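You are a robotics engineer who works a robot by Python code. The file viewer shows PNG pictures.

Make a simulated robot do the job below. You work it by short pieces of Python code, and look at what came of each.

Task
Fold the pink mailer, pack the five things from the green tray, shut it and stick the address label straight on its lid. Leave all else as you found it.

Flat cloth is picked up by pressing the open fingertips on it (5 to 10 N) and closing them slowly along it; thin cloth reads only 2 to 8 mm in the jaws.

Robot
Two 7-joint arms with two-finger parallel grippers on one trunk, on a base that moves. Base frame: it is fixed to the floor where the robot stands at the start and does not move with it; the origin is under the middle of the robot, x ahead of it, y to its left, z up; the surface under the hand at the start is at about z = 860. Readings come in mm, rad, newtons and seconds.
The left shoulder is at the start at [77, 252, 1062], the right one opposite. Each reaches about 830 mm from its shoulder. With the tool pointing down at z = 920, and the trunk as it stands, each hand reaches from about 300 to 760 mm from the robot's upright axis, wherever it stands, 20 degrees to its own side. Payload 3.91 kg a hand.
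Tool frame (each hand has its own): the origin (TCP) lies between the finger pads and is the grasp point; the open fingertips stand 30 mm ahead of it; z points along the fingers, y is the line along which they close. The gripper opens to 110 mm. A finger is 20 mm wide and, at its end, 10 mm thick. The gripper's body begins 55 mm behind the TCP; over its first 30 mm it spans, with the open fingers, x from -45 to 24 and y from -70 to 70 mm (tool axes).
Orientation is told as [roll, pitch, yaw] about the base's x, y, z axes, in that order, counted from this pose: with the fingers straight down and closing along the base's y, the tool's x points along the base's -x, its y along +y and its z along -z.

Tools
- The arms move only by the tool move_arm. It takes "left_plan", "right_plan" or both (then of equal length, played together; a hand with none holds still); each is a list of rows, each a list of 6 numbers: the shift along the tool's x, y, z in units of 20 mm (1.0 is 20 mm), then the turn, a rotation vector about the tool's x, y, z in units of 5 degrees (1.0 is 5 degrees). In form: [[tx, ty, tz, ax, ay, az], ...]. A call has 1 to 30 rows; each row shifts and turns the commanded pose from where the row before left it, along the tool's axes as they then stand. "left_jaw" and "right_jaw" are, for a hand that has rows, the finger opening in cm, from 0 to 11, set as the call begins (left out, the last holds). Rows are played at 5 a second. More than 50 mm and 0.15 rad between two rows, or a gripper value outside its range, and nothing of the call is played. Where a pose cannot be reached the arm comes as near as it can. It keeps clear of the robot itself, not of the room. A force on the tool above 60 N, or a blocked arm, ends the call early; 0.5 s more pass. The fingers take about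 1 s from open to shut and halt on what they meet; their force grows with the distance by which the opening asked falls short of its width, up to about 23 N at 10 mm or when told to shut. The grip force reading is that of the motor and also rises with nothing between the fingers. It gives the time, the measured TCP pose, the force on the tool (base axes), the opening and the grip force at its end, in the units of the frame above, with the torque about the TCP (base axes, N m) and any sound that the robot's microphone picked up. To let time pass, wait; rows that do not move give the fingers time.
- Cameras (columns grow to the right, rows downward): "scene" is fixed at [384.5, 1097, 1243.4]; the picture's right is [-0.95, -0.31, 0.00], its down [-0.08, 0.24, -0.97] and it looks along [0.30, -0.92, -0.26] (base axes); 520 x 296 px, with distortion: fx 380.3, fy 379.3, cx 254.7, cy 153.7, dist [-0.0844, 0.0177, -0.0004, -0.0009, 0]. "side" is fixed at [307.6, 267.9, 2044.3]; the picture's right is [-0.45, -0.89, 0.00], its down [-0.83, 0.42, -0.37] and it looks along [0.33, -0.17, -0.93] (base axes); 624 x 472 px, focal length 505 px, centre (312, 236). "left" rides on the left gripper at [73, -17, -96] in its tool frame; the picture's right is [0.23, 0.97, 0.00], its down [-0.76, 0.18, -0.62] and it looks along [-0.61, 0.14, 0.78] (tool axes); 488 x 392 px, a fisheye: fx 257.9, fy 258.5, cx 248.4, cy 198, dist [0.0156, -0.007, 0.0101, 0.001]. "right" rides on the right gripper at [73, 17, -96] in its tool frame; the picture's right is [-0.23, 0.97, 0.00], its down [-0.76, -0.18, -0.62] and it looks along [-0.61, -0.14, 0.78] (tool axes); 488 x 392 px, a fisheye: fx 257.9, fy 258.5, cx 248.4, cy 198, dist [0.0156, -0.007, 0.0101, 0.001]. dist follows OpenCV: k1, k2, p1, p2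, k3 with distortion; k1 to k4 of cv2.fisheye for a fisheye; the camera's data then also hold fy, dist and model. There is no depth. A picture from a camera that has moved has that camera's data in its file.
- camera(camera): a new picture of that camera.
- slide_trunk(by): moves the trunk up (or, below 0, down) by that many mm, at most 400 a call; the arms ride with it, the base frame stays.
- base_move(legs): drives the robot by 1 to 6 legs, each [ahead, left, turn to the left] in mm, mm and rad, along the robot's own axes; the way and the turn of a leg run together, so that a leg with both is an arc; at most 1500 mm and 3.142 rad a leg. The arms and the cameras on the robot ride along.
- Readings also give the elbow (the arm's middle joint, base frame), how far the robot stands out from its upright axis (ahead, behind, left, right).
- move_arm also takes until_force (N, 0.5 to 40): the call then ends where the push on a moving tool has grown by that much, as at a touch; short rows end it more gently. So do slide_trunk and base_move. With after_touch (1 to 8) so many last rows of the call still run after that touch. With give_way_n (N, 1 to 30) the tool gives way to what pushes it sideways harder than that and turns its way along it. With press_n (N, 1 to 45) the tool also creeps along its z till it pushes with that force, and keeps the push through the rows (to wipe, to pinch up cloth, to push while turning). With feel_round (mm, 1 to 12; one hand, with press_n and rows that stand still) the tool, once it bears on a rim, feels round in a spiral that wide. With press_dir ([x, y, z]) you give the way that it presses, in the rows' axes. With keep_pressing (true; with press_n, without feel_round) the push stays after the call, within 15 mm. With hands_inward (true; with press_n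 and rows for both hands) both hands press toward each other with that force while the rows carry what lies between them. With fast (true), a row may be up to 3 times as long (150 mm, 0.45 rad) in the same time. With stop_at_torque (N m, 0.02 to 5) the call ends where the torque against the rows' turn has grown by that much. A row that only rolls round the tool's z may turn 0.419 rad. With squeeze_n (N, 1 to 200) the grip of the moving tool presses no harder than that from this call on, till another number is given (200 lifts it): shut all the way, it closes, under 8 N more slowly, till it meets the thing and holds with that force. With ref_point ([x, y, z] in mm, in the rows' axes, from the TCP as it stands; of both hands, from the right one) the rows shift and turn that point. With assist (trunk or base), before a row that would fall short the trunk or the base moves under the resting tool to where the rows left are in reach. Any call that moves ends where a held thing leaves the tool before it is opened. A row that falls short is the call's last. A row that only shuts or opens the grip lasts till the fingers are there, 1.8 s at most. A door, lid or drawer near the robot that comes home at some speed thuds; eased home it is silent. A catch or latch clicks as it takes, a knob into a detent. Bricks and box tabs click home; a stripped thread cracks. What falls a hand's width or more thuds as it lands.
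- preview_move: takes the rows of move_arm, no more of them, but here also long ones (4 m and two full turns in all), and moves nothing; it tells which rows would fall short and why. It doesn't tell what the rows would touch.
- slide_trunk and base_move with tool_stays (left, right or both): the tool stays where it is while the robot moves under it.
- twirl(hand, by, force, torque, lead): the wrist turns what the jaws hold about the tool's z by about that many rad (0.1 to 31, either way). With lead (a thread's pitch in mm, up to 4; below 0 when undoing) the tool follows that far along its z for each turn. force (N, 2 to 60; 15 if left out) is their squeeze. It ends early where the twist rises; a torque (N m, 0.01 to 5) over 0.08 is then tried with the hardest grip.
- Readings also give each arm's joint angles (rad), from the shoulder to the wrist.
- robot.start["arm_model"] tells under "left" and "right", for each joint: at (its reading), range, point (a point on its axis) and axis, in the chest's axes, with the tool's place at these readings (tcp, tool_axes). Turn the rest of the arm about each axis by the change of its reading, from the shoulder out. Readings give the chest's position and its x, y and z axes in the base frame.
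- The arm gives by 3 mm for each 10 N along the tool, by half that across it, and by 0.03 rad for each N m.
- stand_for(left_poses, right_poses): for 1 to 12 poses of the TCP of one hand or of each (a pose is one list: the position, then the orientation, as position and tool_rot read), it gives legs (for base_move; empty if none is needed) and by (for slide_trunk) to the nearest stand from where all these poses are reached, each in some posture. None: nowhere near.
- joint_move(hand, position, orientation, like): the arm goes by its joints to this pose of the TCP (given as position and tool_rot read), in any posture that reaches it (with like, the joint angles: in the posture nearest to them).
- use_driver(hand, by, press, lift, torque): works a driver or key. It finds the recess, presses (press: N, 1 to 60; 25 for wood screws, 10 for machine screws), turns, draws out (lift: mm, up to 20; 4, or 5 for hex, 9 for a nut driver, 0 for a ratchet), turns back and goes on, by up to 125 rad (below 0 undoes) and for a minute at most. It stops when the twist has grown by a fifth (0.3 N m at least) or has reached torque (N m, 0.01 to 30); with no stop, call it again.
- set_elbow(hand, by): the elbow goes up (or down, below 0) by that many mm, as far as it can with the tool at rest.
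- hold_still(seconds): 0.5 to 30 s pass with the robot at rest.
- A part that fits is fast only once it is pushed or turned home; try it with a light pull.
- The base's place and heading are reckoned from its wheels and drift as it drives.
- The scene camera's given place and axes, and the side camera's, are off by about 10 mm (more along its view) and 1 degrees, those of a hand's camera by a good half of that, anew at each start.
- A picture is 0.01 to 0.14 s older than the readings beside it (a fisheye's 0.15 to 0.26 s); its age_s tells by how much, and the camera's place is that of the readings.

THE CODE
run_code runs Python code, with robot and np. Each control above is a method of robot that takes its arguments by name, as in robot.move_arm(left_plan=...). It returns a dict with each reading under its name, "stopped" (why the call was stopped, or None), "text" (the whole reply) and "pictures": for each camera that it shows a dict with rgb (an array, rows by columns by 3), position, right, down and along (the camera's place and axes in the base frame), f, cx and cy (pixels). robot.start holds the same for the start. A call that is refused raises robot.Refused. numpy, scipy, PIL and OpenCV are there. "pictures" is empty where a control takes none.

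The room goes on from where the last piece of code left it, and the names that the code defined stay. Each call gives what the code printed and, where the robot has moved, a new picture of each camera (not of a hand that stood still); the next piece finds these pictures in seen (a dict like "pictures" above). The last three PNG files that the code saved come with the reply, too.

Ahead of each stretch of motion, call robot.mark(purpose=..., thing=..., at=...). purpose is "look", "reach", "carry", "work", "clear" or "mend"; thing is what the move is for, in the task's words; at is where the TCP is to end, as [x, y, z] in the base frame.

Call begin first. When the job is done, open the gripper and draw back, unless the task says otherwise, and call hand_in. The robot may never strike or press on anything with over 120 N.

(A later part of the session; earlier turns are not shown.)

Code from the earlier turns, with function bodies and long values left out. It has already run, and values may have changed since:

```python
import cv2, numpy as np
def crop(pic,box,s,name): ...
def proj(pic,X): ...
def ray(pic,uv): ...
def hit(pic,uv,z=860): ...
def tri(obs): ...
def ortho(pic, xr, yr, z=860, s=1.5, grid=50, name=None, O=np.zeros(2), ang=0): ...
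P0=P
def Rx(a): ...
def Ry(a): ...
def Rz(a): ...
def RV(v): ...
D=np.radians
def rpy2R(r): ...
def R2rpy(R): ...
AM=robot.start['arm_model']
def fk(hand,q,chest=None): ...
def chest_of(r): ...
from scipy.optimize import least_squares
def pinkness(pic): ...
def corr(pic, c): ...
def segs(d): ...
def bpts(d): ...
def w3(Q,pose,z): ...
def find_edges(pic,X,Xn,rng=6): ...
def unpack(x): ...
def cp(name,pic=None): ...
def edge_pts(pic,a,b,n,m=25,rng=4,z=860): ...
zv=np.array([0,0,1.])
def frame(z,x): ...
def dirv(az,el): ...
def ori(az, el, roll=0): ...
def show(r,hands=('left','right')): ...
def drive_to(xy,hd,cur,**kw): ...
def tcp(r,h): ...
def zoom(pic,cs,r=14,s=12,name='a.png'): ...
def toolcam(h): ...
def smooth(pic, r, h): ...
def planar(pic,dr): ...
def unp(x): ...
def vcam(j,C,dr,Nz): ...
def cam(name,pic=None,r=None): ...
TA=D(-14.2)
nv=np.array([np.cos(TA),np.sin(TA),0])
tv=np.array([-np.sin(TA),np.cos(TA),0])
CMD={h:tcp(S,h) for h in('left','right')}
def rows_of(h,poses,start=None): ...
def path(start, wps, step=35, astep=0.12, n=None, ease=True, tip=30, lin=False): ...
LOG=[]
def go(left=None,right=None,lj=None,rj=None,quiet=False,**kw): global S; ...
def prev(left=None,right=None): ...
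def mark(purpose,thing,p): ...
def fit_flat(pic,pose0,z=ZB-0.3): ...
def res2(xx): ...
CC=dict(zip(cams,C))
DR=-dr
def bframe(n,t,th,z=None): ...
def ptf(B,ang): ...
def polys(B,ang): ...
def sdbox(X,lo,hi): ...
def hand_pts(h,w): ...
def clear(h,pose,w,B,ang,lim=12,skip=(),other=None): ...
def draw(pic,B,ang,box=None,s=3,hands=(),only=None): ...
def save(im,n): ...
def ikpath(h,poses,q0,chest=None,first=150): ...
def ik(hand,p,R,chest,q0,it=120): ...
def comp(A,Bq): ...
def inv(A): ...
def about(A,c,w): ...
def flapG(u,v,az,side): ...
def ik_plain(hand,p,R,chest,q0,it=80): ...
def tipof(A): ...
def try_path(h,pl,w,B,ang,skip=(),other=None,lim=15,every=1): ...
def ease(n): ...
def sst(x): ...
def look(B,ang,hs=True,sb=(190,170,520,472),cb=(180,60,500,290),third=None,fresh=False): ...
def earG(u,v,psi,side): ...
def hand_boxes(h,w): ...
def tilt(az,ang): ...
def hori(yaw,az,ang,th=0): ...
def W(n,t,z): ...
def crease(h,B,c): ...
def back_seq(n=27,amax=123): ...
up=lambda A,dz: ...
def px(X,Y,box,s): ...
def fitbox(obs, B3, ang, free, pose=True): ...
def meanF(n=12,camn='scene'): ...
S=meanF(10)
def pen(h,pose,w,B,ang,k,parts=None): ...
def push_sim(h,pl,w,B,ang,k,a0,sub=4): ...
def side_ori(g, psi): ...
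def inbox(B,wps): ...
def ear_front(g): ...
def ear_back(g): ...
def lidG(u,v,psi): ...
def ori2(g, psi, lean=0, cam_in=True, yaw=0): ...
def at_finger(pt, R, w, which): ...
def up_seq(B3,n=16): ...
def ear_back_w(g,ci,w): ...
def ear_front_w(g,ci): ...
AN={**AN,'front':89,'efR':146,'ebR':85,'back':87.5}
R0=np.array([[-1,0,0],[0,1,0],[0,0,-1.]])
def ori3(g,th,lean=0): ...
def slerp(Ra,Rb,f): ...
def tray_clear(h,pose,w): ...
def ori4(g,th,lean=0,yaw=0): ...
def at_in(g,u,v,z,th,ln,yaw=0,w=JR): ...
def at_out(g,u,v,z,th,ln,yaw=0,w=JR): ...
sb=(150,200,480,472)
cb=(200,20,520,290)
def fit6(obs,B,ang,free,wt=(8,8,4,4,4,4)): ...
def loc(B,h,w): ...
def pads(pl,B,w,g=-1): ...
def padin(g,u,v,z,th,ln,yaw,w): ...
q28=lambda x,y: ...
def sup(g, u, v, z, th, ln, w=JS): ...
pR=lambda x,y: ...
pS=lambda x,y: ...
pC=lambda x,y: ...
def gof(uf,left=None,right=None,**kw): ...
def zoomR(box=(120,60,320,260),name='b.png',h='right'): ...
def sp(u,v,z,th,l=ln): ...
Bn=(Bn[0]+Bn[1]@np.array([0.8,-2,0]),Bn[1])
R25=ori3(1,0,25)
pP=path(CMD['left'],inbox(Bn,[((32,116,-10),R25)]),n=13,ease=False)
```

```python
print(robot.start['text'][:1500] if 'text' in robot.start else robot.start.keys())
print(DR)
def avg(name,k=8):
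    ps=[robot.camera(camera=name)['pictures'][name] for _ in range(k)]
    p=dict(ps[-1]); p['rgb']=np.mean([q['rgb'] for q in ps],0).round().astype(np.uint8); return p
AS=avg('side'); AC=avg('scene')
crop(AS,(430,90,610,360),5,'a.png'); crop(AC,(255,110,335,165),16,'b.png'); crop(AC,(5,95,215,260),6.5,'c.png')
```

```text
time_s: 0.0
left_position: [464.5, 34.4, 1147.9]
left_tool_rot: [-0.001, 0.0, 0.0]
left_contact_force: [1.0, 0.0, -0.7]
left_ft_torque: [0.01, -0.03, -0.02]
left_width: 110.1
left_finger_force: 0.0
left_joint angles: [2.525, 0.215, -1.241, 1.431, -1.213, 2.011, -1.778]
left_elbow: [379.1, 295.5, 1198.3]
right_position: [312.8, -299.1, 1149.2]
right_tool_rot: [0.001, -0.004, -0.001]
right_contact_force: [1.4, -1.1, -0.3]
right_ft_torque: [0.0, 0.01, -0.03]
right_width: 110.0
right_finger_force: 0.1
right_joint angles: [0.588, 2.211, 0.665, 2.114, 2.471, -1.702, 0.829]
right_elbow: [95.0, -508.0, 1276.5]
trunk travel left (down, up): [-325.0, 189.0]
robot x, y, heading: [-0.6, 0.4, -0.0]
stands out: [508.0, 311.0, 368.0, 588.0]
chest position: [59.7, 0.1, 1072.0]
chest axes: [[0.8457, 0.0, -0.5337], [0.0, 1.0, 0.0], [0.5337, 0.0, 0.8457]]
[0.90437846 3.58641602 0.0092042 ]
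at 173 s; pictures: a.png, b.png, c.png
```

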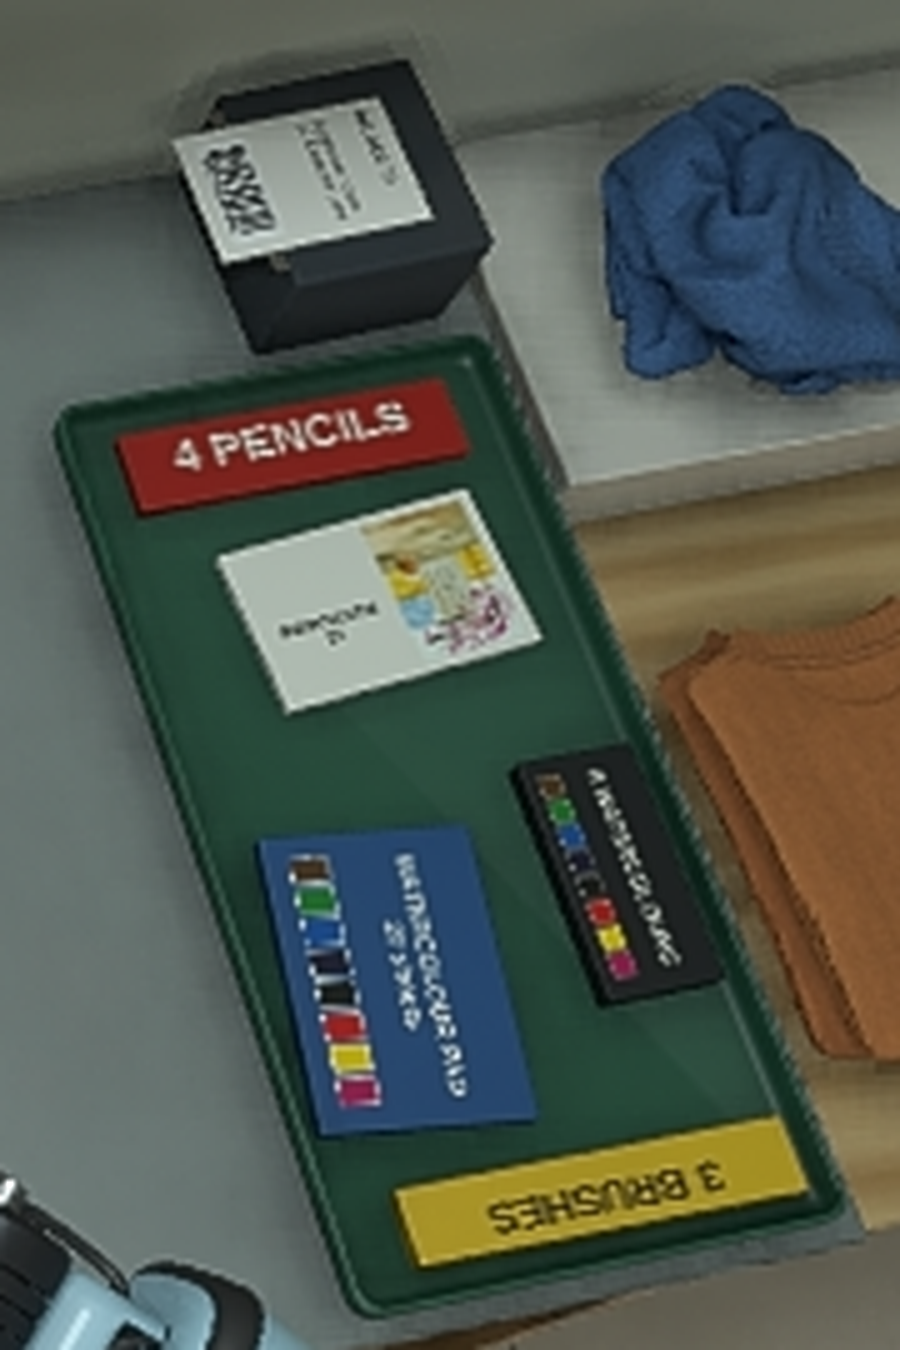

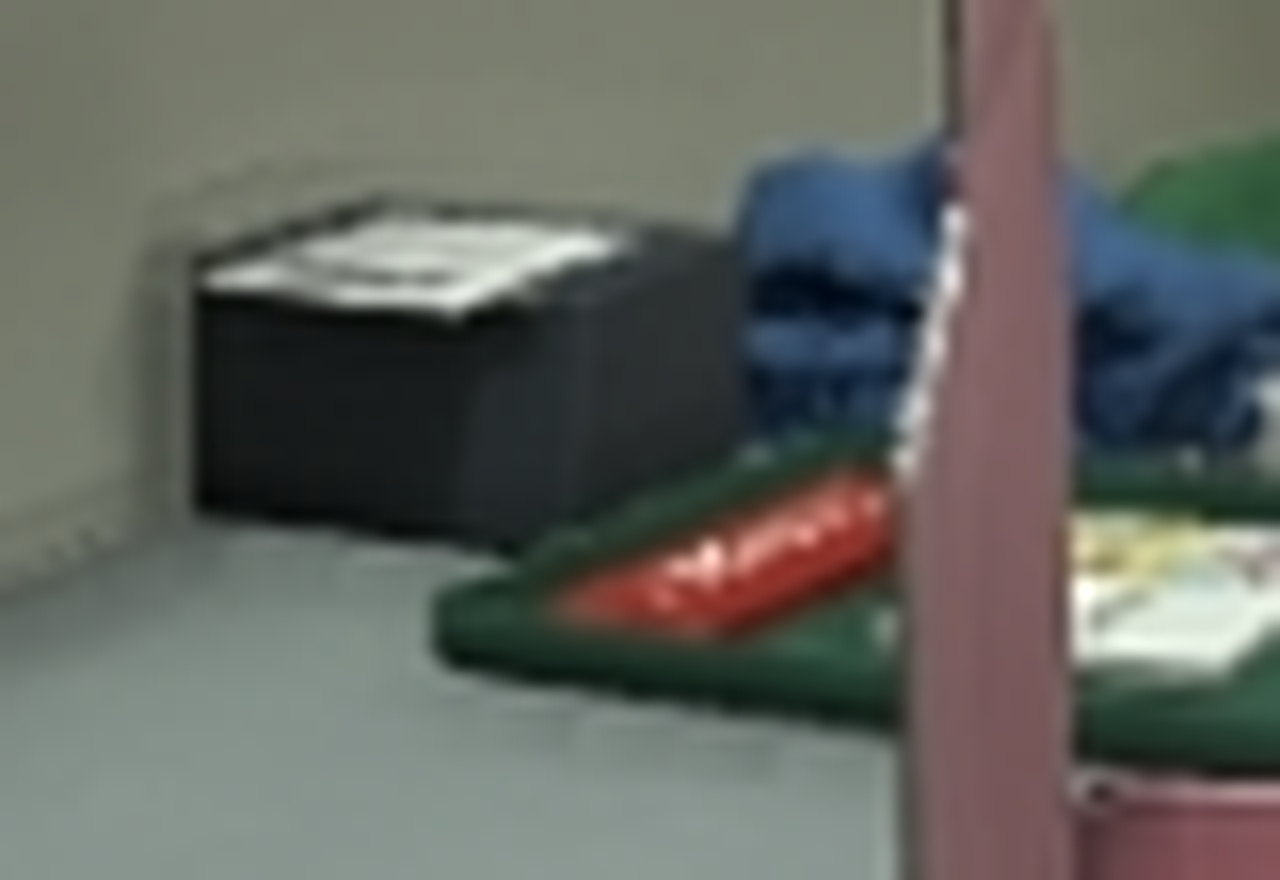

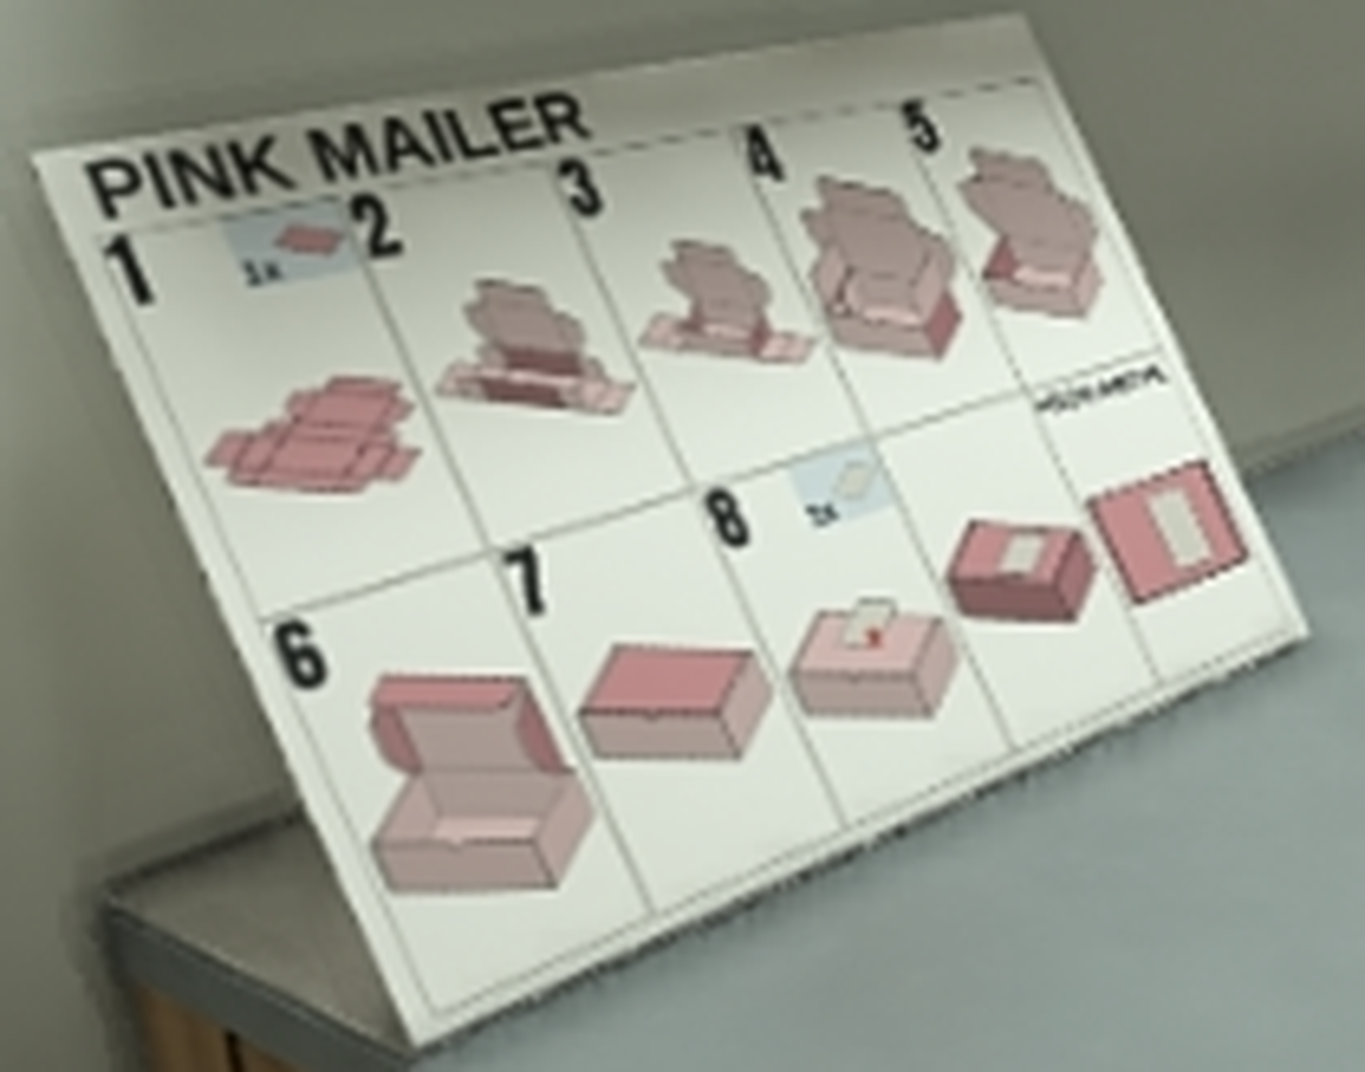

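```python
cs=cam('side',AS); cc=cam('scene',AC)
b1=(430,90); b2=(255,110)
T=lambda X:(np.array(X)@Rz(TA)).round(1)
for nm,a,b in [('lab FL',(172,140),(200,285)),('lab NL',(222,263),(460,320)),('lab NR',(435,217),(632,238)),('lab FR',(378,98),(385,217)),
               ('dis FL',(218,98),(197,265)),('dis FR',(406,60),(385,197)),('dis NR',(494,240),(745,232)),('dis NL',(293,285),(585,300)),
               ('pen FL',(120,437),(545,615)),('pen NL',(145,515),(715,632))]:
    X,res=tri([(cs,px(*a,b1,5)),(cc,px(*b,b2,16))]); print(nm,T(X),res)
crop(P0['right'],(0,0,488,392),2.8,'a.png')
print(P0['right']['position'],P0['right']['along'])
crop(P0['scene'],(260,110,440,185),7.5,'b.png')
for r in LOG[::6]: print(r['time_s'],r['stands out'],r['trunk travel left (down, up)'],r['robot x, y, heading'],np.round(r['chest position'],0),np.round(r['chest axes'][2],2))
```

```text
lab FL [ 913.6 -215.8  932.1] [array([0.3, 0.5]), array([-0.3, -0.1])]
lab NL [ 837.5 -219.   929.9] [array([0.5, 0.7]), array([-0.5, -0.1])]
lab NR [ 843.4 -334.2  932.2] [array([0., 0.]), array([-0., -0.])]
lab FR [ 919.4 -330.5  931.7] [array([0., 0.]), array([-0., -0.])]
dis FL [ 934.7 -248.8  930.3] [array([0.4, 0.6]), array([-0.4, -0.1])]
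dis FR [ 935.2 -353.   933.5] [array([0.7, 0.9]), array([-0.6, -0.2])]
dis NR [ 822.7 -359.5  932.3] [array([0.4, 0.5]), array([-0.3, -0.1])]
dis NL [ 816.7 -249.3  932.2] [array([0.5, 0.7]), array([-0.5, -0.1])]
pen FL [ 780.8 -162.7  869.4] [array([0.2, 0.3]), array([-0.2, -0.1])]
pen NL [ 733.1 -160.8  871.7] [array([0.3, 0.4]), array([-0.3, -0.1])]
[ 239.9 -280.8 1246.5] [ 0.6079 -0.1418 -0.7813]
8.1 [665.0, 280.0, 309.0, 598.0] [-445.0, 69.0] [-110.9, 288.1, -0.243] [ -84.  280. 1194.] [ 0.35 -0.09  0.93]
29.8 [680.0, 280.0, 480.0, 400.0] [-446.0, 69.0] [-110.9, 288.0, -0.243] [ -84.  281. 1194.] [ 0.35 -0.09  0.93]
51.5 [590.0, 280.0, 537.0, 479.0] [-446.0, 69.0] [-110.9, 288.1, -0.243] [ -84.  281. 1194.] [ 0.35 -0.09  0.93]
70.9 [659.0, 280.0, 457.0, 508.0] [-446.0, 69.0] [-110.9, 288.1, -0.243] [ -84.  281. 1194.] [ 0.35 -0.09  0.93]
93.5 [654.0, 280.0, 461.0, 437.0] [-446.0, 69.0] [-110.9, 288.1, -0.243] [ -86.  282. 1194.] [ 0.35 -0.09  0.93]
111.6 [712.0, 280.0, 516.0, 467.0] [-446.0, 69.0] [-110.9, 288.0, -0.243] [ -85.  281. 1194.] [ 0.35 -0.09  0.93]
128.9 [636.0, 280.0, 515.0, 448.0] [-446.0, 69.0] [-110.9, 288.1, -0.243] [ -84.  280. 1195.] [ 0.35 -0.09  0.93]
146.1 [632.0, 280.0, 641.0, 445.0] [-446.0, 68.0] [-110.9, 288.0, -0.243] [ -86.  282. 1195.] [ 0.35 -0.09  0.93]
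164.5 [633.0, 280.0, 417.0, 443.0] [-446.0, 68.0] [-110.9, 288.0, -0.243] [ -86.  282. 1195.] [ 0.35 -0.09  0.93]
at 173 s; pictures: a.png, b.png
```

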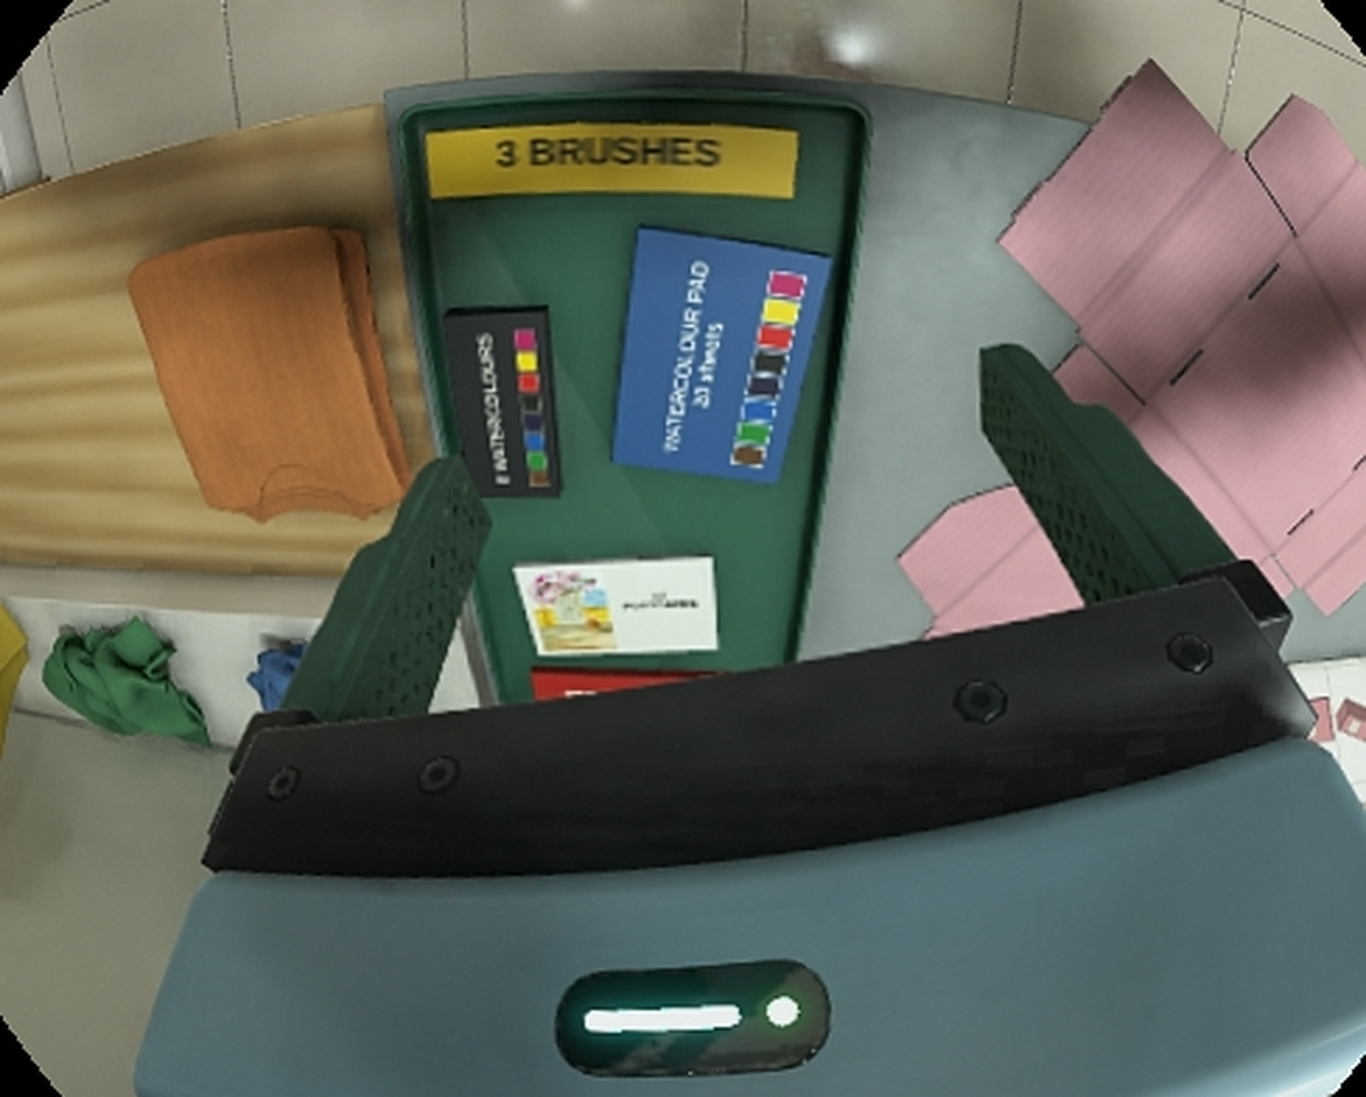

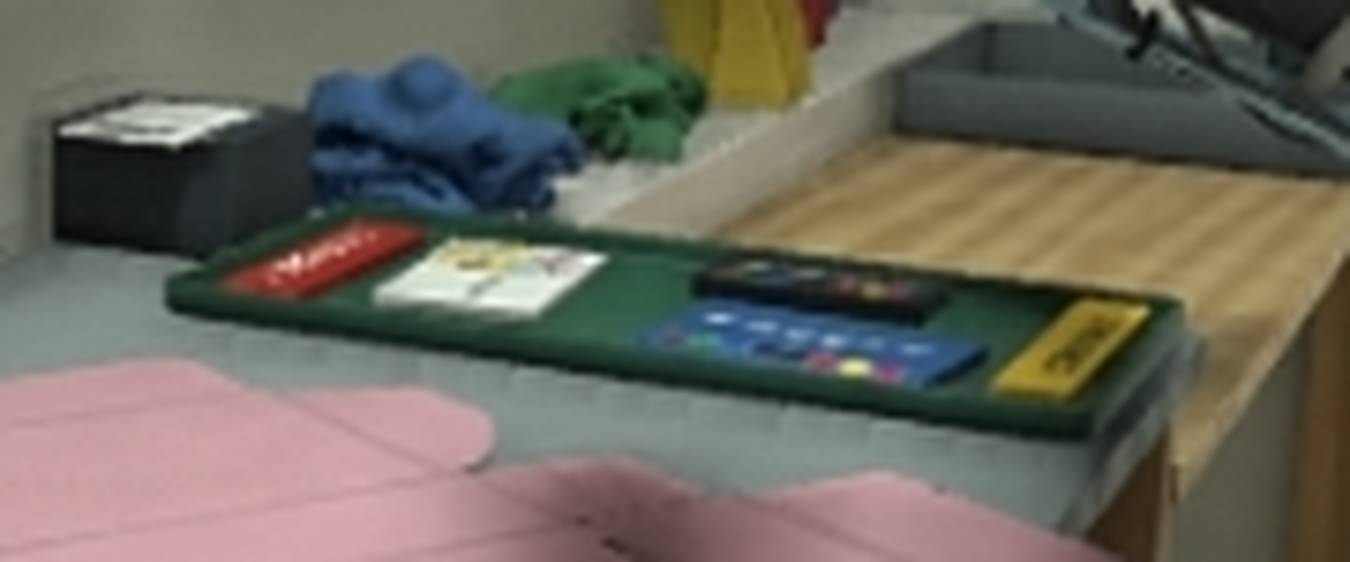

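```python
cr0=planar(corr(smooth(P0['right'],robot.start,'right'),CC['right']),DR)
cc0=cam('scene',P0['scene'])
b3=(260,110)
OB={'brushes':dict(side=[(422,1268),(810,1195),(775,1114),(395,1190)],hand=[(798,130),(426,130),(433,198),(794,198)],scene=[(1066,392),(1150,307),(1097,298),(997,382)]),
    'pad':dict(side=[(326,1137),(540,1118),(467,828),(262,840)],hand=[(830,257),(640,230),(613,460),(777,484)],scene=[(918,386),(983,342),(700,300),(628,345)]),
    'watercolours':dict(side=[(612,1003),(722,985),(632,742),(523,765)],hand=[(546,314),(443,318),None,(559,497)],scene=[(922,298),None,None,(693,272)]),
    'postcards':dict(side=[(288,714),(543,636),(467,490),(218,555)],hand=[(712,560),(514,568),(538,655),(718,650)],scene=[(540,300),(608,254),(445,238),(375,288)]),
    'pencils':dict(side=[(145,515),(470,455),(445,378),(120,437)],hand=[None,(531,670),None,None],scene=[(298,290),(425,226),(360,217),(222,285)])}
# corners: near-left, near-right, far-right, far-left
def rect(x):
    n,t,a,ln_,lt,z=x; Rr=Rz(TA+D(a))
    return np.array([W(n,t,z)+Rr@[sn*ln_/2,st*lt/2,0] for sn,st in[(-1,1),(-1,-1),(1,-1),(1,1)]])
TH={}
for k,x0 in dict(brushes=(355,-260,0,38,190,872),pad=(473,-202,-7,147,102,872),watercolours=(500,-326,0,125,60,878),postcards=(663,-263,4,90,140,872),pencils=(755,-250,0,45,180,872)).items():
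    def res(x):
        C=rect(x); o=[]
        for i in range(4):
            if OB[k]['side'][i]: o+=list((proj(cs,C[i])-px(*OB[k]['side'][i],b1,5))*1.5)
            if OB[k]['hand'][i]: o+=list(proj(cr0,C[i])-q28(*OB[k]['hand'][i]))
            if OB[k]['scene'][i]: o+=list(proj(cc0,C[i])-px(*OB[k]['scene'][i],b3,7.5))
        return np.array(o)
    o=least_squares(res,x0,loss='soft_l1'); TH[k]=o.x; print(k,o.x.round(1),'rms',np.sqrt((o.fun**2).mean()).round(2))
a=ortho(cr0,(290,720),(-400,-100),z=876,s=2.6,grid=50,ang=TA); b=ortho(cs,(290,720),(-400,-100),z=876,s=2.6,grid=50,ang=TA)
save(np.hstack([(255*(a/255.)**0.7).astype(np.uint8),(255*(b/255.)**0.7).astype(np.uint8)]),'a.png')
```

```text
brushes [ 3.555e+02 -2.602e+02 -8.000e-01  3.680e+01  1.885e+02  8.754e+02] rms 0.6
pad [ 472.7 -203.1   -6.9  146.   102.   873.4] rms 0.64
watercolours [ 5.012e+02 -3.262e+02 -8.000e-01  1.230e+02  5.770e+01  8.788e+02] rms 0.62
postcards [ 665.7 -264.     5.1   89.   139.9  871.9] rms 0.55
pencils [ 756.4 -249.5   -0.    45.7  178.3  873.5] rms 0.47
at 173 s; pictures: a.png
```

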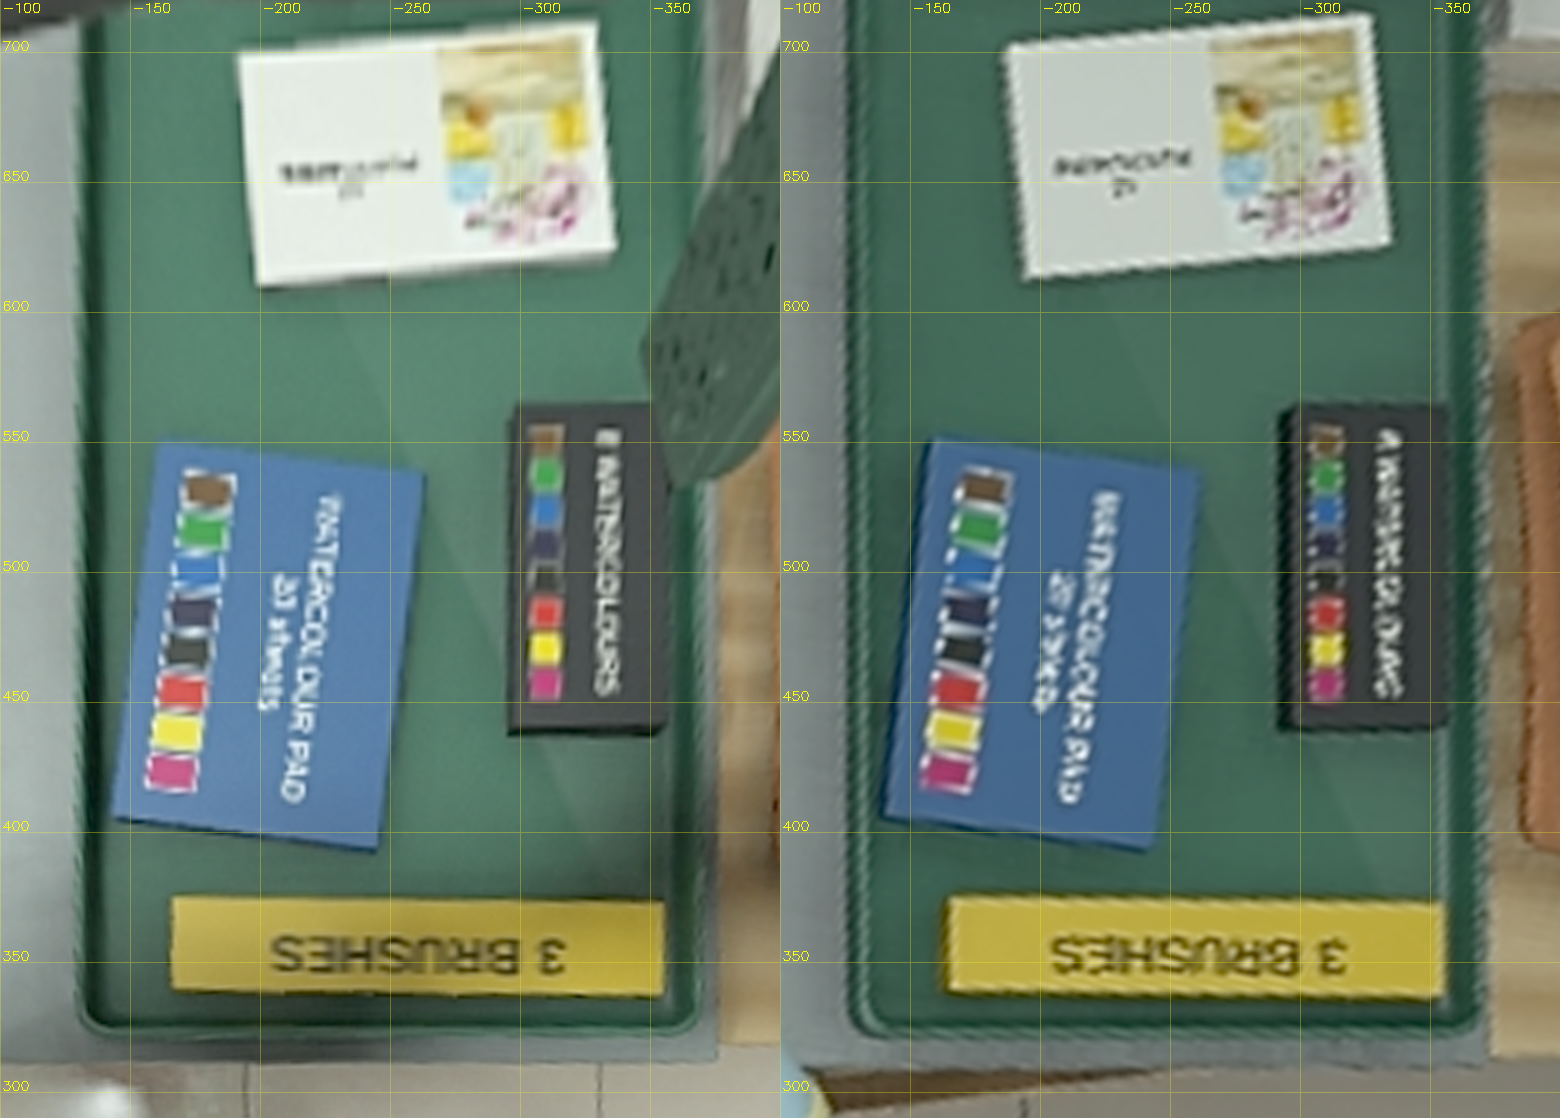

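```python
def chest_at(x,y,h,dz=120):
    f=dz/120; pit=D(32.26+f*(21.27-32.26)); c=np.array([60.3+f*(25.9-60.3),0,1072+f*122.6])
    return (np.array([x,y,0])+Rz(h)@c,Rz(h)@Ry(pit))
print(chest_at(-110.9,288,-0.243),chest_of(S))
print(np.round(AM['right']['range'],2).tolist()); print(np.round(AM['left']['range'],2).tolist())
def down(yaw): return Rz(TA+D(yaw))@R0     # yaw in the table frame; 0: camera toward the robot, jaws along t
def flap(g,B,lid,phi,al=55,s=108,d=47,back=0,bk=90):
    k='dustL' if g>0 else 'dustR'
    p,R=ptf(B,{'back':bk,'lid':lid+90-bk,k:phi})[k]
    z=-np.array([np.cos(D(al)),g*np.sin(D(al)),0]); x=np.array([np.sin(D(al)),-g*np.cos(D(al)),0])
    return (p+R@(np.array([157+s,g*(109.5+d),0])-back*z),R@frame(z,x))
def totcp(w): return [(p-30*R[:,2],R) for p,R in w]
def lab_grip(dia,tilt=0,p=(868,-236,931.5)):
    z=np.cos(D(tilt))*(-tv*np.cos(D(dia))+nv*np.sin(D(dia)))-zv*np.sin(D(tilt)); x=-nv*np.cos(D(dia))-tv*np.sin(D(dia))
    return (W(*p),frame(z,x))
def test(x,y,h,dz,dist,lat=0):
    ch=chest_at(x,y,h,dz); B=(np.array([x,y,Bn[0][2]])+Rz(h)@[dist,lat,0],Rz(h)); by=np.degrees(h-TA)
    print('== base',x,y,h,'trunk',dz,'box',T(B[0]))
    def run(hn,name,wps,q0):
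        pl=path(totcp(wps[:1])[0],wps[1:],step=60,astep=0.2,ease=False) if len(wps)>1 else totcp(wps)
        o=ikpath(hn,pl,q0,ch); print('  ',hn,name,'err',round(max(a[1] for a in o),1),'margin',round(min(a[2] for a in o),2),'q',o[-1][0].round(1),'elbow',T(o[-1][3]).round(0)); return o[-1][0]
    q=S['right_joint angles']; hold=inbox(B,[((13,-117,13),ori3(-1,0,26))])[0]
    plc=(B[0]+[0,0,5],down(by-90))
    q=run('right','pad',[hold,(W(473,-203,865),down(-7))],q)
    q=run('right','place',[(W(473,-203,965),down(-7)),plc],q)
    for nm,p,a in [('postcards',(666,-264,865),5-90),('pencils',(756,-250,865),-90),('brushes',(360,-260,865),-90)]:
        run('right',nm,[plc,(W(*p),down(a))],q)
    seq=lambda g:[flap(g,B,0,a) for a in (0,45,93)]+[flap(g,B,a,93) for a in (20,42)]
    q=run('right','flap',[plc]+seq(-1),q)
    run('left','flap',inbox(B,[((32,117,13),ori3(1,0,25))])+seq(1),S['left_joint angles'])
    Rt=B[1]@frame([np.cos(D(55)),0,-np.sin(D(55))],[np.sin(D(55)),0,np.cos(D(55))])
    q=run('right','tuck',[seq(-1)[-1],(B[0]+B[1]@[-60,-30,235],Rt),(B[0]+B[1]@[-70,-30,100],Rt)],q)
    for dia in (25,35):
        run('right','label%d'%dia,[(B[0]+B[1]@[-70,-30,100],Rt),lab_grip(dia)],q)
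for a in [(0,0,0,120,590),(0,0,0,0,590),(15,60,0,40,590)]: test(*a)
```

```text
(array([ -85.76092913,  281.76805683, 1194.6       ]), array([[ 0.90450309,  0.24061557,  0.35210554],
       [-0.22422515,  0.9706205 , -0.08728651],
       [-0.36276335,  0.        ,  0.9318813 ]])) (array([ -84.7,  279.6, 1194.4]), array([[ 0.9043,  0.2416,  0.3519],
       [-0.2251,  0.9704, -0.0876],
       [-0.3627,  0.    ,  0.9319]]))
[[-1.15, 2.97], [-0.4, 2.57], [-2.57, 2.57], [0.03, 2.51], [-2.86, 2.86], [-2.01, 2.01], [-3.0, 3.0]]
[[-1.15, 2.97], [-0.4, 2.57], [-2.57, 2.57], [0.03, 2.51], [-2.86, 2.86], [-2.01, 2.01], [-3.0, 3.0]]
== base 0 0 0 trunk 120 box [572.  144.7 861.3]
   right pad err 0.0 margin 0.46 q [ 1.6  1.1 -1.5  2.1  1.3 -1.4  1.3] elbow [ 332. -473. 1138.]
   right place err 0.0 margin 0.38 q [ 1.8 -0.  -1.6  0.8  1.4 -1.4  2.4] elbow [ 412. -116. 1129.]
   right postcards err 0.0 margin 0.53 q [ 1.7  0.8 -1.5  1.1  1.5 -1.4  2. ] elbow [ 392. -397. 1134.]
   right pencils err 18.2 margin 0.25 q [ 1.8  0.4 -1.4  0.3  1.4 -1.4  1.7] elbow [ 434. -257. 1133.]
   right brushes err 0.0 margin 0.06 q [ 1.3  1.5 -1.4  2.4  1.2 -1.4  2.8] elbow [ 242. -536. 1155.]
   right flap err 48.1 margin 0.0 q [ 0.3 -0.4 -0.1  2.  -0.2 -0.2  2.8] elbow [  68. -105.  881.]
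   left flap err 35.2 margin 0.0 q [ 2.2 -0.1 -2.6  2.  -2.9  1.9  2.8] elbow [ 307.  298. 1249.]
   right tuck err 104.9 margin 0.0 q [ 0.7 -0.4 -0.3  1.9 -0.6 -1.8  3. ] elbow [201. -67. 914.]
   right label25 err 306.1 margin 0.0 q [ 1.5 -0.  -0.1  0.1 -1.6 -1.4  0.3] elbow [ 409. -148. 1077.]
   right label35 err 432.9 margin 0.0 q [ 1.5  0.   0.1  0.  -1.9 -1.2  0.4] elbow [ 415. -161. 1087.]
== base 0 0 0 trunk 0 box [572.  144.7 861.3]
   right pad err 0.0 margin 0.29 q [ 2.1  1.2 -1.5  2.2  1.6 -1.6  1.4] elbow [ 348. -484. 1065.]
   right place err 0.0 margin 0.27 q [ 2.2  0.1 -1.7  1.1  1.7 -1.5  2.6] elbow [ 459. -142. 1091.]
   right postcards err 0.0 margin 0.38 q [ 2.2  1.  -1.6  1.4  1.6 -1.6  2.1] elbow [ 404. -426. 1071.]
   right pencils err 0.0 margin 0.39 q [ 2.2  0.6 -1.6  0.7  1.6 -1.6  1.9] elbow [ 456. -322. 1072.]
   right brushes err 34.9 margin 0.0 q [ 2.   1.6 -1.3  2.5  1.7 -1.6  2.8] elbow [ 237. -544. 1066.]
   right flap err 42.0 margin 0.0 q [ 0.5 -0.4 -0.3  2.3 -0.5 -0.6  3. ] elbow [124. -85. 758.]
   left flap err 9.7 margin 0.0 q [ 2.7  0.1 -2.5  2.3 -2.9  1.9  2.6] elbow [ 295.  347. 1220.]
   right tuck err 201.8 margin 0.0 q [ 1.2 -0.4 -0.3  2.  -0.7 -2.   3. ] elbow [304. -39. 840.]
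   right label25 err 230.2 margin 0.0 q [ 1.7 -0.  -0.   0.4 -1.6 -1.4 -0. ] elbow [ 443. -138.  960.]
   right label35 err 305.3 margin 0.0 q [ 1.8 -0.   0.   0.3 -1.6 -1.2  0. ] elbow [ 447. -138.  975.]
== base 15 60 0 trunk 40 box [571.8 206.6 861.3]
   right pad err 0.0 margin 0.33 q [ 1.9  1.4 -1.5  2.2  1.5 -1.6  1.2] elbow [ 294. -455. 1092.]
   right place err 0.0 margin 0.3 q [ 2.1  0.1 -1.6  1.1  1.6 -1.5  2.6] elbow [ 448.  -75. 1104.]
   right postcards err 0.0 margin 0.41 q [ 2.   1.  -1.5  1.3  1.5 -1.5  2. ] elbow [ 381. -382. 1093.]
   right pencils err 0.0 margin 0.44 q [ 2.   0.6 -1.5  0.5  1.5 -1.6  1.7] elbow [ 447. -257. 1091.]
   right brushes err 4.3 margin 0.0 q [ 1.7  1.8 -1.3  2.5  1.5 -1.4  2.6] elbow [ 166. -497. 1126.]
   right flap err 43.3 margin 0.0 q [ 0.4 -0.4 -0.3  2.2 -0.5 -0.5  3. ] elbow [ 98. -32. 799.]
   left flap err 12.7 margin 0.0 q [ 2.6  0.  -2.6  2.2 -2.9  1.9  2.7] elbow [ 303.  382. 1236.]
   right tuck err 155.5 margin 0.0 q [ 1.  -0.4 -0.3  2.  -0.7 -2.   3. ] elbow [267.  13. 860.]
   right label25 err 288.2 margin 0.0 q [ 1.8  0.1  0.   0.1 -1.6 -1.3  0.2] elbow [ 447. -106. 1031.]
   right label35 err 437.2 margin 0.0 q [1.8 0.1 0.1 0.1 1.3 1.1 3. ] elbow [ 448. -112. 1032.]
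at 173 s; pictures: none, as the robot has not moved
```

```python
def hitn(c,uv,n):
    d=ray(c,uv); return c['position']+d*(n-c['position']@nv)/(d@nv)
for uv in [(297,35),(127,20),(298,5)]: print('bracket',T(hitn(cc,np.array(uv,float),925)))
for z in (1400,1450,1500,1550): print(z,[T(hit(cs,np.array(uv,float),z)) for uv in [(2,111),(310,62),(620,14)]],T(hit(cc,np.array((358.,3)),z)))
def flap(g,B,lid,phi,al=32,s=105,d=57,back=0,bk=90):
    k='dustL' if g>0 else 'dustR'
    p,R=ptf(B,{'back':bk,'lid':lid+90-bk,k:phi})[k]
    z=-np.array([np.cos(D(al)),g*np.sin(D(al)),0]); x=-np.array([np.sin(D(al)),-g*np.cos(D(al)),0])
    return (p+R@(np.array([157+s,g*(109.5+d),0])-back*z),R@frame(z,x))
rng=np.random.default_rng(0)
def best(h,wp,ch,k=25):
    p,R=totcp([wp])[0]; rg=np.array(AM[h]['range']); o=[]
    for i in range(k):
        q,e,er,mg,el=ik(h,p,R,ch,rg[:,0]+(rg[:,1]-rg[:,0])*rng.random(7),it=100); o.append((round(e+er,0),-round(mg,2),q.round(1).tolist()))
    return sorted(o)[:2]
def test(x,y,h,dz,dist,lat=0):
    ch=chest_at(x,y,h,dz); B=(np.array([x,y,Bn[0][2]])+Rz(h)@[dist,lat,0],Rz(h)); by=np.degrees(h-TA)
    print('== base',x,y,h,'trunk',dz,'box',T(B[0]))
    def run(hn,name,wps,q0):
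        pl=path(totcp(wps[:1])[0],wps[1:],step=60,astep=0.2,ease=False) if len(wps)>1 else totcp(wps)
        o=ikpath(hn,pl,q0,ch); print('  ',hn,name,'err',round(max(a[1] for a in o),1),'margin',round(min(a[2] for a in o),2),'q',o[-1][0].round(1),'elbow',T(o[-1][3]).round(0)); return o[-1][0]
    q=S['right_joint angles']; hold=inbox(B,[((13,-117,13),ori3(-1,0,26))])[0]
    plc=(B[0]+[0,0,5],down(by+90))
    q=run('right','pad',[hold,(W(473,-203,865),down(-7))],q)
    q=run('right','place',[(W(473,-203,965),down(-7)),plc],q)
    for nm,p,a in [('postcards',(666,-264,865),5+90),('pencils',(756,-250,865),90),('brushes',(360,-260,865),90)]:
        run('right',nm,[plc,(W(*p),down(a))],q)
    seq=lambda g:[flap(g,B,0,a) for a in (0,45,93)]+[flap(g,B,a,93) for a in (20,40)]
    q=run('right','pretuck',[plc]+inbox(B,[((95,-40,292),ori3(-1,10,25)),((35,-40,205),ori3(-1,10,25))]),q)
    q=run('right','flap',seq(-1),q)
    run('left','flap',inbox(B,[((32,117,13),ori3(1,0,25))])+seq(1),S['left_joint angles'])
for a in [(0,0,0,120,610),(0,0,0,60,610)]: test(*a)
for dz in (-60,60):
    for dia in (20,35):
        print(dz,dia,best('right',lab_grip(dia),chest_at(0,0,0,dz),12))
```

```text
bracket [ 925.  -513.1 1323.6]
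bracket [ 925.   470.7 1328.3]
bracket [ 925.  -519.1 1459.3]
1400 [array([ 774. ,  697.9, 1400. ]), array([ 775.1,  226.2, 1400. ]), array([ 773.5, -299.9, 1400. ])] [ 510.7 -119.8 1400. ]
1450 [array([ 731.9,  669.9, 1450. ]), array([ 732.8,  235. , 1450. ]), array([ 731.4, -249.8, 1450. ])] [ 638.4 -514.1 1450. ]
1500 [array([ 689.8,  641.8, 1500. ]), array([ 690.6,  243.9, 1500. ]), array([ 689.3, -199.8, 1500. ])] [ 766.2 -908.4 1500. ]
1550 [array([ 647.6,  613.8, 1550. ]), array([ 648.4,  252.8, 1550. ]), array([ 647.2, -149.7, 1550. ])] [  893.9 -1302.6  1550. ]
== base 0 0 0 trunk 120 box [591.4 149.6 861.3]
   right pad err 0.0 margin 0.46 q [ 1.6  1.1 -1.5  2.1  1.3 -1.4  1.3] elbow [ 333. -473. 1138.]
   right place err 0.0 margin 0.29 q [ 1.8 -0.1 -1.6  0.6  1.4 -1.4 -0.8] elbow [ 401.  -89. 1130.]
   right postcards err 0.0 margin 0.49 q [ 1.7  0.8 -1.5  1.1  1.5 -1.4 -1.1] elbow [ 392. -397. 1136.]
   right pencils err 17.5 margin 0.1 q [ 1.8  0.3 -1.4  0.1  1.4 -1.4 -1.5] elbow [ 435. -234. 1136.]
   right brushes err 0.0 margin 0.07 q [ 1.5  1.5 -1.5  2.4  1.2 -1.4 -0.3] elbow [ 244. -536. 1160.]
   right pretuck err 11.0 margin 0.05 q [ 2.   0.3 -1.5  1.3  1.3 -1.4  1.1] elbow [ 438. -219. 1216.]
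   right flap err 0.0 margin 0.46 q [ 1.6  0.6 -1.6  2.1 -0.1 -1.5  1.6] elbow [ 409. -314. 1075.]
   left flap err 80.5 margin 0.0 q [ 2.2  0.3 -2.3  2.1 -2.9  1.5 -0.8] elbow [ 267.  417. 1247.]
== base 0 0 0 trunk 60 box [591.4 149.6 861.3]
   right pad err 0.0 margin 0.35 q [ 1.9  1.2 -1.6  2.2  1.5 -1.5  1.3] elbow [ 340. -481. 1106.]
   right place err 0.0 margin 0.37 q [ 2.  -0.  -1.6  0.9  1.6 -1.5 -0.7] elbow [ 434. -116. 1106.]
   right postcards err 0.0 margin 0.5 q [ 2.   0.9 -1.6  1.3  1.5 -1.5 -1. ] elbow [ 398. -415. 1107.]
   right pencils err 0.0 margin 0.43 q [ 2.   0.5 -1.5  0.5  1.5 -1.5 -1.4] elbow [ 450. -284. 1101.]
   right brushes err 15.5 margin 0.0 q [ 1.8  1.5 -1.5  2.5  1.4 -1.5 -0.3] elbow [ 238. -542. 1117.]
   right pretuck err 21.7 margin 0.0 q [ 2.2  0.3 -1.4  1.3  1.4 -1.4  1.1] elbow [ 449. -218. 1188.]
   right flap err 0.0 margin 0.34 q [ 1.9  0.6 -1.6  2.2  0.1 -1.6  1.7] elbow [ 441. -310. 1070.]
   left flap err 72.4 margin 0.0 q [ 2.2  0.5 -2.   2.2 -2.9  1.6 -1.1] elbow [ 259.  462. 1173.]
-60 20 [(np.float64(30.0), np.float64(-0.26), [2.1, 0.1, -1.3, 0.3, -0.3, -1.7, 0.1]), (np.float64(32.0), np.float64(-0.07), [2.1, -0.1, 0.8, 0.1, -2.4, -1.5, 0.1])]
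-60 35 [(np.float64(0.0), np.float64(-0.56), [1.8, 0.2, -0.5, 0.8, -1.0, -1.4, -0.2]), (np.float64(0.0), np.float64(-0.36), [1.8, -0.0, 0.0, 0.8, -1.5, -1.2, -0.3])]
60 20 [(np.float64(72.0), np.float64(-0.1), [1.7, -0.1, 1.2, 0.2, -2.8, -1.3, 0.2]), (np.float64(86.0), np.float64(-0.09), [1.7, -0.1, 1.1, 0.1, -2.7, -1.5, 0.2])]
60 35 [(np.float64(29.0), np.float64(-0.14), [1.8, 0.1, -2.0, 0.2, 0.4, -1.3, 0.3]), (np.float64(31.0), np.float64(-0.15), [1.8, -0.1, 2.2, 0.2, 2.4, -1.2, 0.4])]
at 173 s; pictures: none, as the robot has not moved
```

```python
Bt=(np.array([610,0,Bn[0][2]]),Rz(0))
AB={'front':89,'back':90,'efL':90,'efR':90,'ebL':90,'ebR':90,'outL':90,'outR':90,'spL':90,'spR':90,'inL':90,'inR':90}
for tk in (55,65):
  for al,s,d in [(32,105,57),(24,105,57),(18,103,58),(12,100,58)]:
    wp=flap(1,Bt,38,93,al,s,d)
    print('tuck',tk,al,clear('left',totcp([wp])[0],4,Bt,{**AB,'lid':38,'dustL':93,'dustR':93,'tuck':tk},lim=14,skip=[('dustL','f')]))
for dz in (60,120,185):
    ch=chest_at(0,0,0,dz)
    for al,ld in [(32,40),(24,38),(18,36)]:
        p,R=totcp([flap(1,Bt,ld,93,al)])[0]; o=[]
        for q0 in ([1.6,.6,-1.6,2.1,-2.8,1.5,-1.5],[0.5,.2,-.3,2.1,-2.8,1,-1],[2.4,.3,-2.3,2.1,-2.8,1.5,-1],[0.5,.2,-.3,2.1,2.8,1,0],[1.6,.6,-1.6,2.1,0,-1.5,1.5]):
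            q,e,er,mg,el=ik('left',p,R,ch,q0,it=150); o.append('%d/%.2f %s'%(e+er,mg,q.round(1).tolist()))
        print(dz,al,ld,o)
```

```text
tuck 55 32 [(10, 'tuck', 'blk'), (13, 'tuck', 'body')]
tuck 55 24 [(1, 'tuck', 'body'), (4, 'tuck', 'blk')]
tuck 55 18 [(-6, 'tuck', 'body'), (2, 'tuck', 'blk')]
tuck 55 12 [(-11, 'tuck', 'body'), (5, 'tuck', 'blk'), (11, 'tuck', 'F-')]
tuck 65 32 [(10, 'tuck', 'body')]
tuck 65 24 [(6, 'tuck', 'body'), (13, 'tuck', 'F-'), (13, 'tuck', 'blk')]
tuck 65 18 [(2, 'tuck', 'body'), (6, 'tuck', 'F-'), (13, 'tuck', 'F+')]
tuck 65 12 [(-2, 'tuck', 'body'), (-1, 'tuck', 'F-'), (8, 'tuck', 'F+')]
60 32 40 ['0/0.00 [2.3, 0.5, -2.1, 2.2, -2.9, 1.5, -1.1]', '0/0.00 [2.3, 0.5, -2.1, 2.2, -2.9, 1.5, -1.1]', '0/0.01 [2.3, 0.5, -2.1, 2.2, -2.9, 1.5, -1.1]', '0/0.08 [1.0, 0.2, -0.7, 2.2, 2.8, 1.5, -2.4]', '0/0.34 [1.4, 0.5, -1.1, 2.2, -0.1, -1.6, 1.2]']
60 24 38 ['0/0.22 [2.2, 0.5, -1.9, 2.1, -2.6, 1.5, -1.3]', '0/0.22 [2.2, 0.5, -1.9, 2.1, -2.6, 1.5, -1.3]', '0/0.22 [2.2, 0.5, -1.9, 2.1, -2.6, 1.5, -1.3]', '1/0.00 [1.0, 0.0, -0.5, 2.1, 2.9, 1.7, -2.6]', '0/0.37 [1.9, 0.6, -1.5, 2.1, 0.4, -1.6, 1.6]']
60 18 36 ['0/0.41 [2.2, 0.6, -1.8, 2.1, -2.4, 1.4, -1.4]', '0/0.41 [2.2, 0.6, -1.8, 2.1, -2.4, 1.4, -1.4]', '0/0.41 [2.2, 0.6, -1.8, 2.1, -2.4, 1.4, -1.4]', '3/0.00 [1.0, -0.1, -0.4, 2.1, 2.9, 1.8, -2.8]', '0/0.42 [2.0, 0.6, -1.6, 2.1, 0.6, -1.5, 1.6]']
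120 32 40 ['8/0.00 [2.2, 0.3, -2.3, 2.1, -2.9, 1.5, -0.8]', '8/0.00 [2.2, 0.3, -2.3, 2.1, -2.9, 1.5, -0.8]', '8/0.00 [2.2, 0.3, -2.3, 2.1, -2.9, 1.5, -0.8]', '0/0.12 [0.8, 0.3, -0.7, 2.1, 2.7, 1.3, -2.3]', '0/0.46 [1.1, 0.5, -1.1, 2.1, -0.3, -1.4, 1.2]']
120 24 38 ['0/0.08 [2.0, 0.5, -2.0, 2.0, -2.8, 1.4, -1.2]', '0/0.08 [2.0, 0.5, -2.0, 2.0, -2.8, 1.4, -1.2]', '0/0.08 [2.0, 0.5, -2.0, 2.0, -2.8, 1.4, -1.2]', '1/0.00 [0.8, 0.1, -0.6, 2.0, 2.9, 1.5, -2.5]', '0/0.47 [1.5, 0.5, -1.3, 2.0, 0.1, -1.5, 1.4]']
120 18 36 ['0/0.27 [2.0, 0.5, -1.9, 2.0, -2.6, 1.4, -1.4]', '0/0.27 [2.0, 0.5, -1.9, 2.0, -2.6, 1.4, -1.4]', '0/0.27 [2.0, 0.5, -1.9, 2.0, -2.6, 1.4, -1.4]', '5/0.00 [0.8, -0.1, -0.4, 2.0, 2.9, 1.6, -2.7]', '0/0.50 [1.7, 0.6, -1.5, 2.0, 0.4, -1.5, 1.5]']
185 32 40 ['14/0.00 [2.1, 0.1, -2.5, 1.9, -2.9, 1.4, -0.6]', '14/0.00 [2.1, 0.1, -2.5, 1.9, -2.9, 1.4, -0.6]', '14/0.00 [2.1, 0.1, -2.5, 1.9, -2.9, 1.4, -0.6]', '0/0.20 [0.7, 0.3, -0.8, 1.9, 2.7, 1.1, -2.1]', '0/0.63 [0.9, 0.4, -1.1, 1.9, -0.4, -1.3, 1.3]']
185 24 38 ['4/0.00 [1.9, 0.4, -2.1, 1.9, -2.9, 1.3, -1.1]', '4/0.00 [1.9, 0.4, -2.1, 1.9, -2.9, 1.3, -1.1]', '4/0.00 [1.9, 0.4, -2.1, 1.9, -2.9, 1.3, -1.1]', '0/0.01 [0.7, 0.2, -0.7, 1.9, 2.8, 1.3, -2.4]', '0/0.62 [1.1, 0.5, -1.2, 1.9, -0.1, -1.4, 1.3]']
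185 18 36 ['0/0.13 [1.8, 0.5, -1.9, 1.9, -2.7, 1.3, -1.3]', '0/0.13 [1.8, 0.5, -1.9, 1.9, -2.7, 1.3, -1.3]', '0/0.13 [1.8, 0.5, -1.9, 1.9, -2.7, 1.3, -1.3]', '6/0.00 [0.7, 0.0, -0.5, 1.9, 2.9, 1.4, -2.6]', '0/0.60 [1.3, 0.5, -1.4, 1.9, 0.2, -1.4, 1.4]']
at 173 s; pictures: none, as the robot has not moved
```

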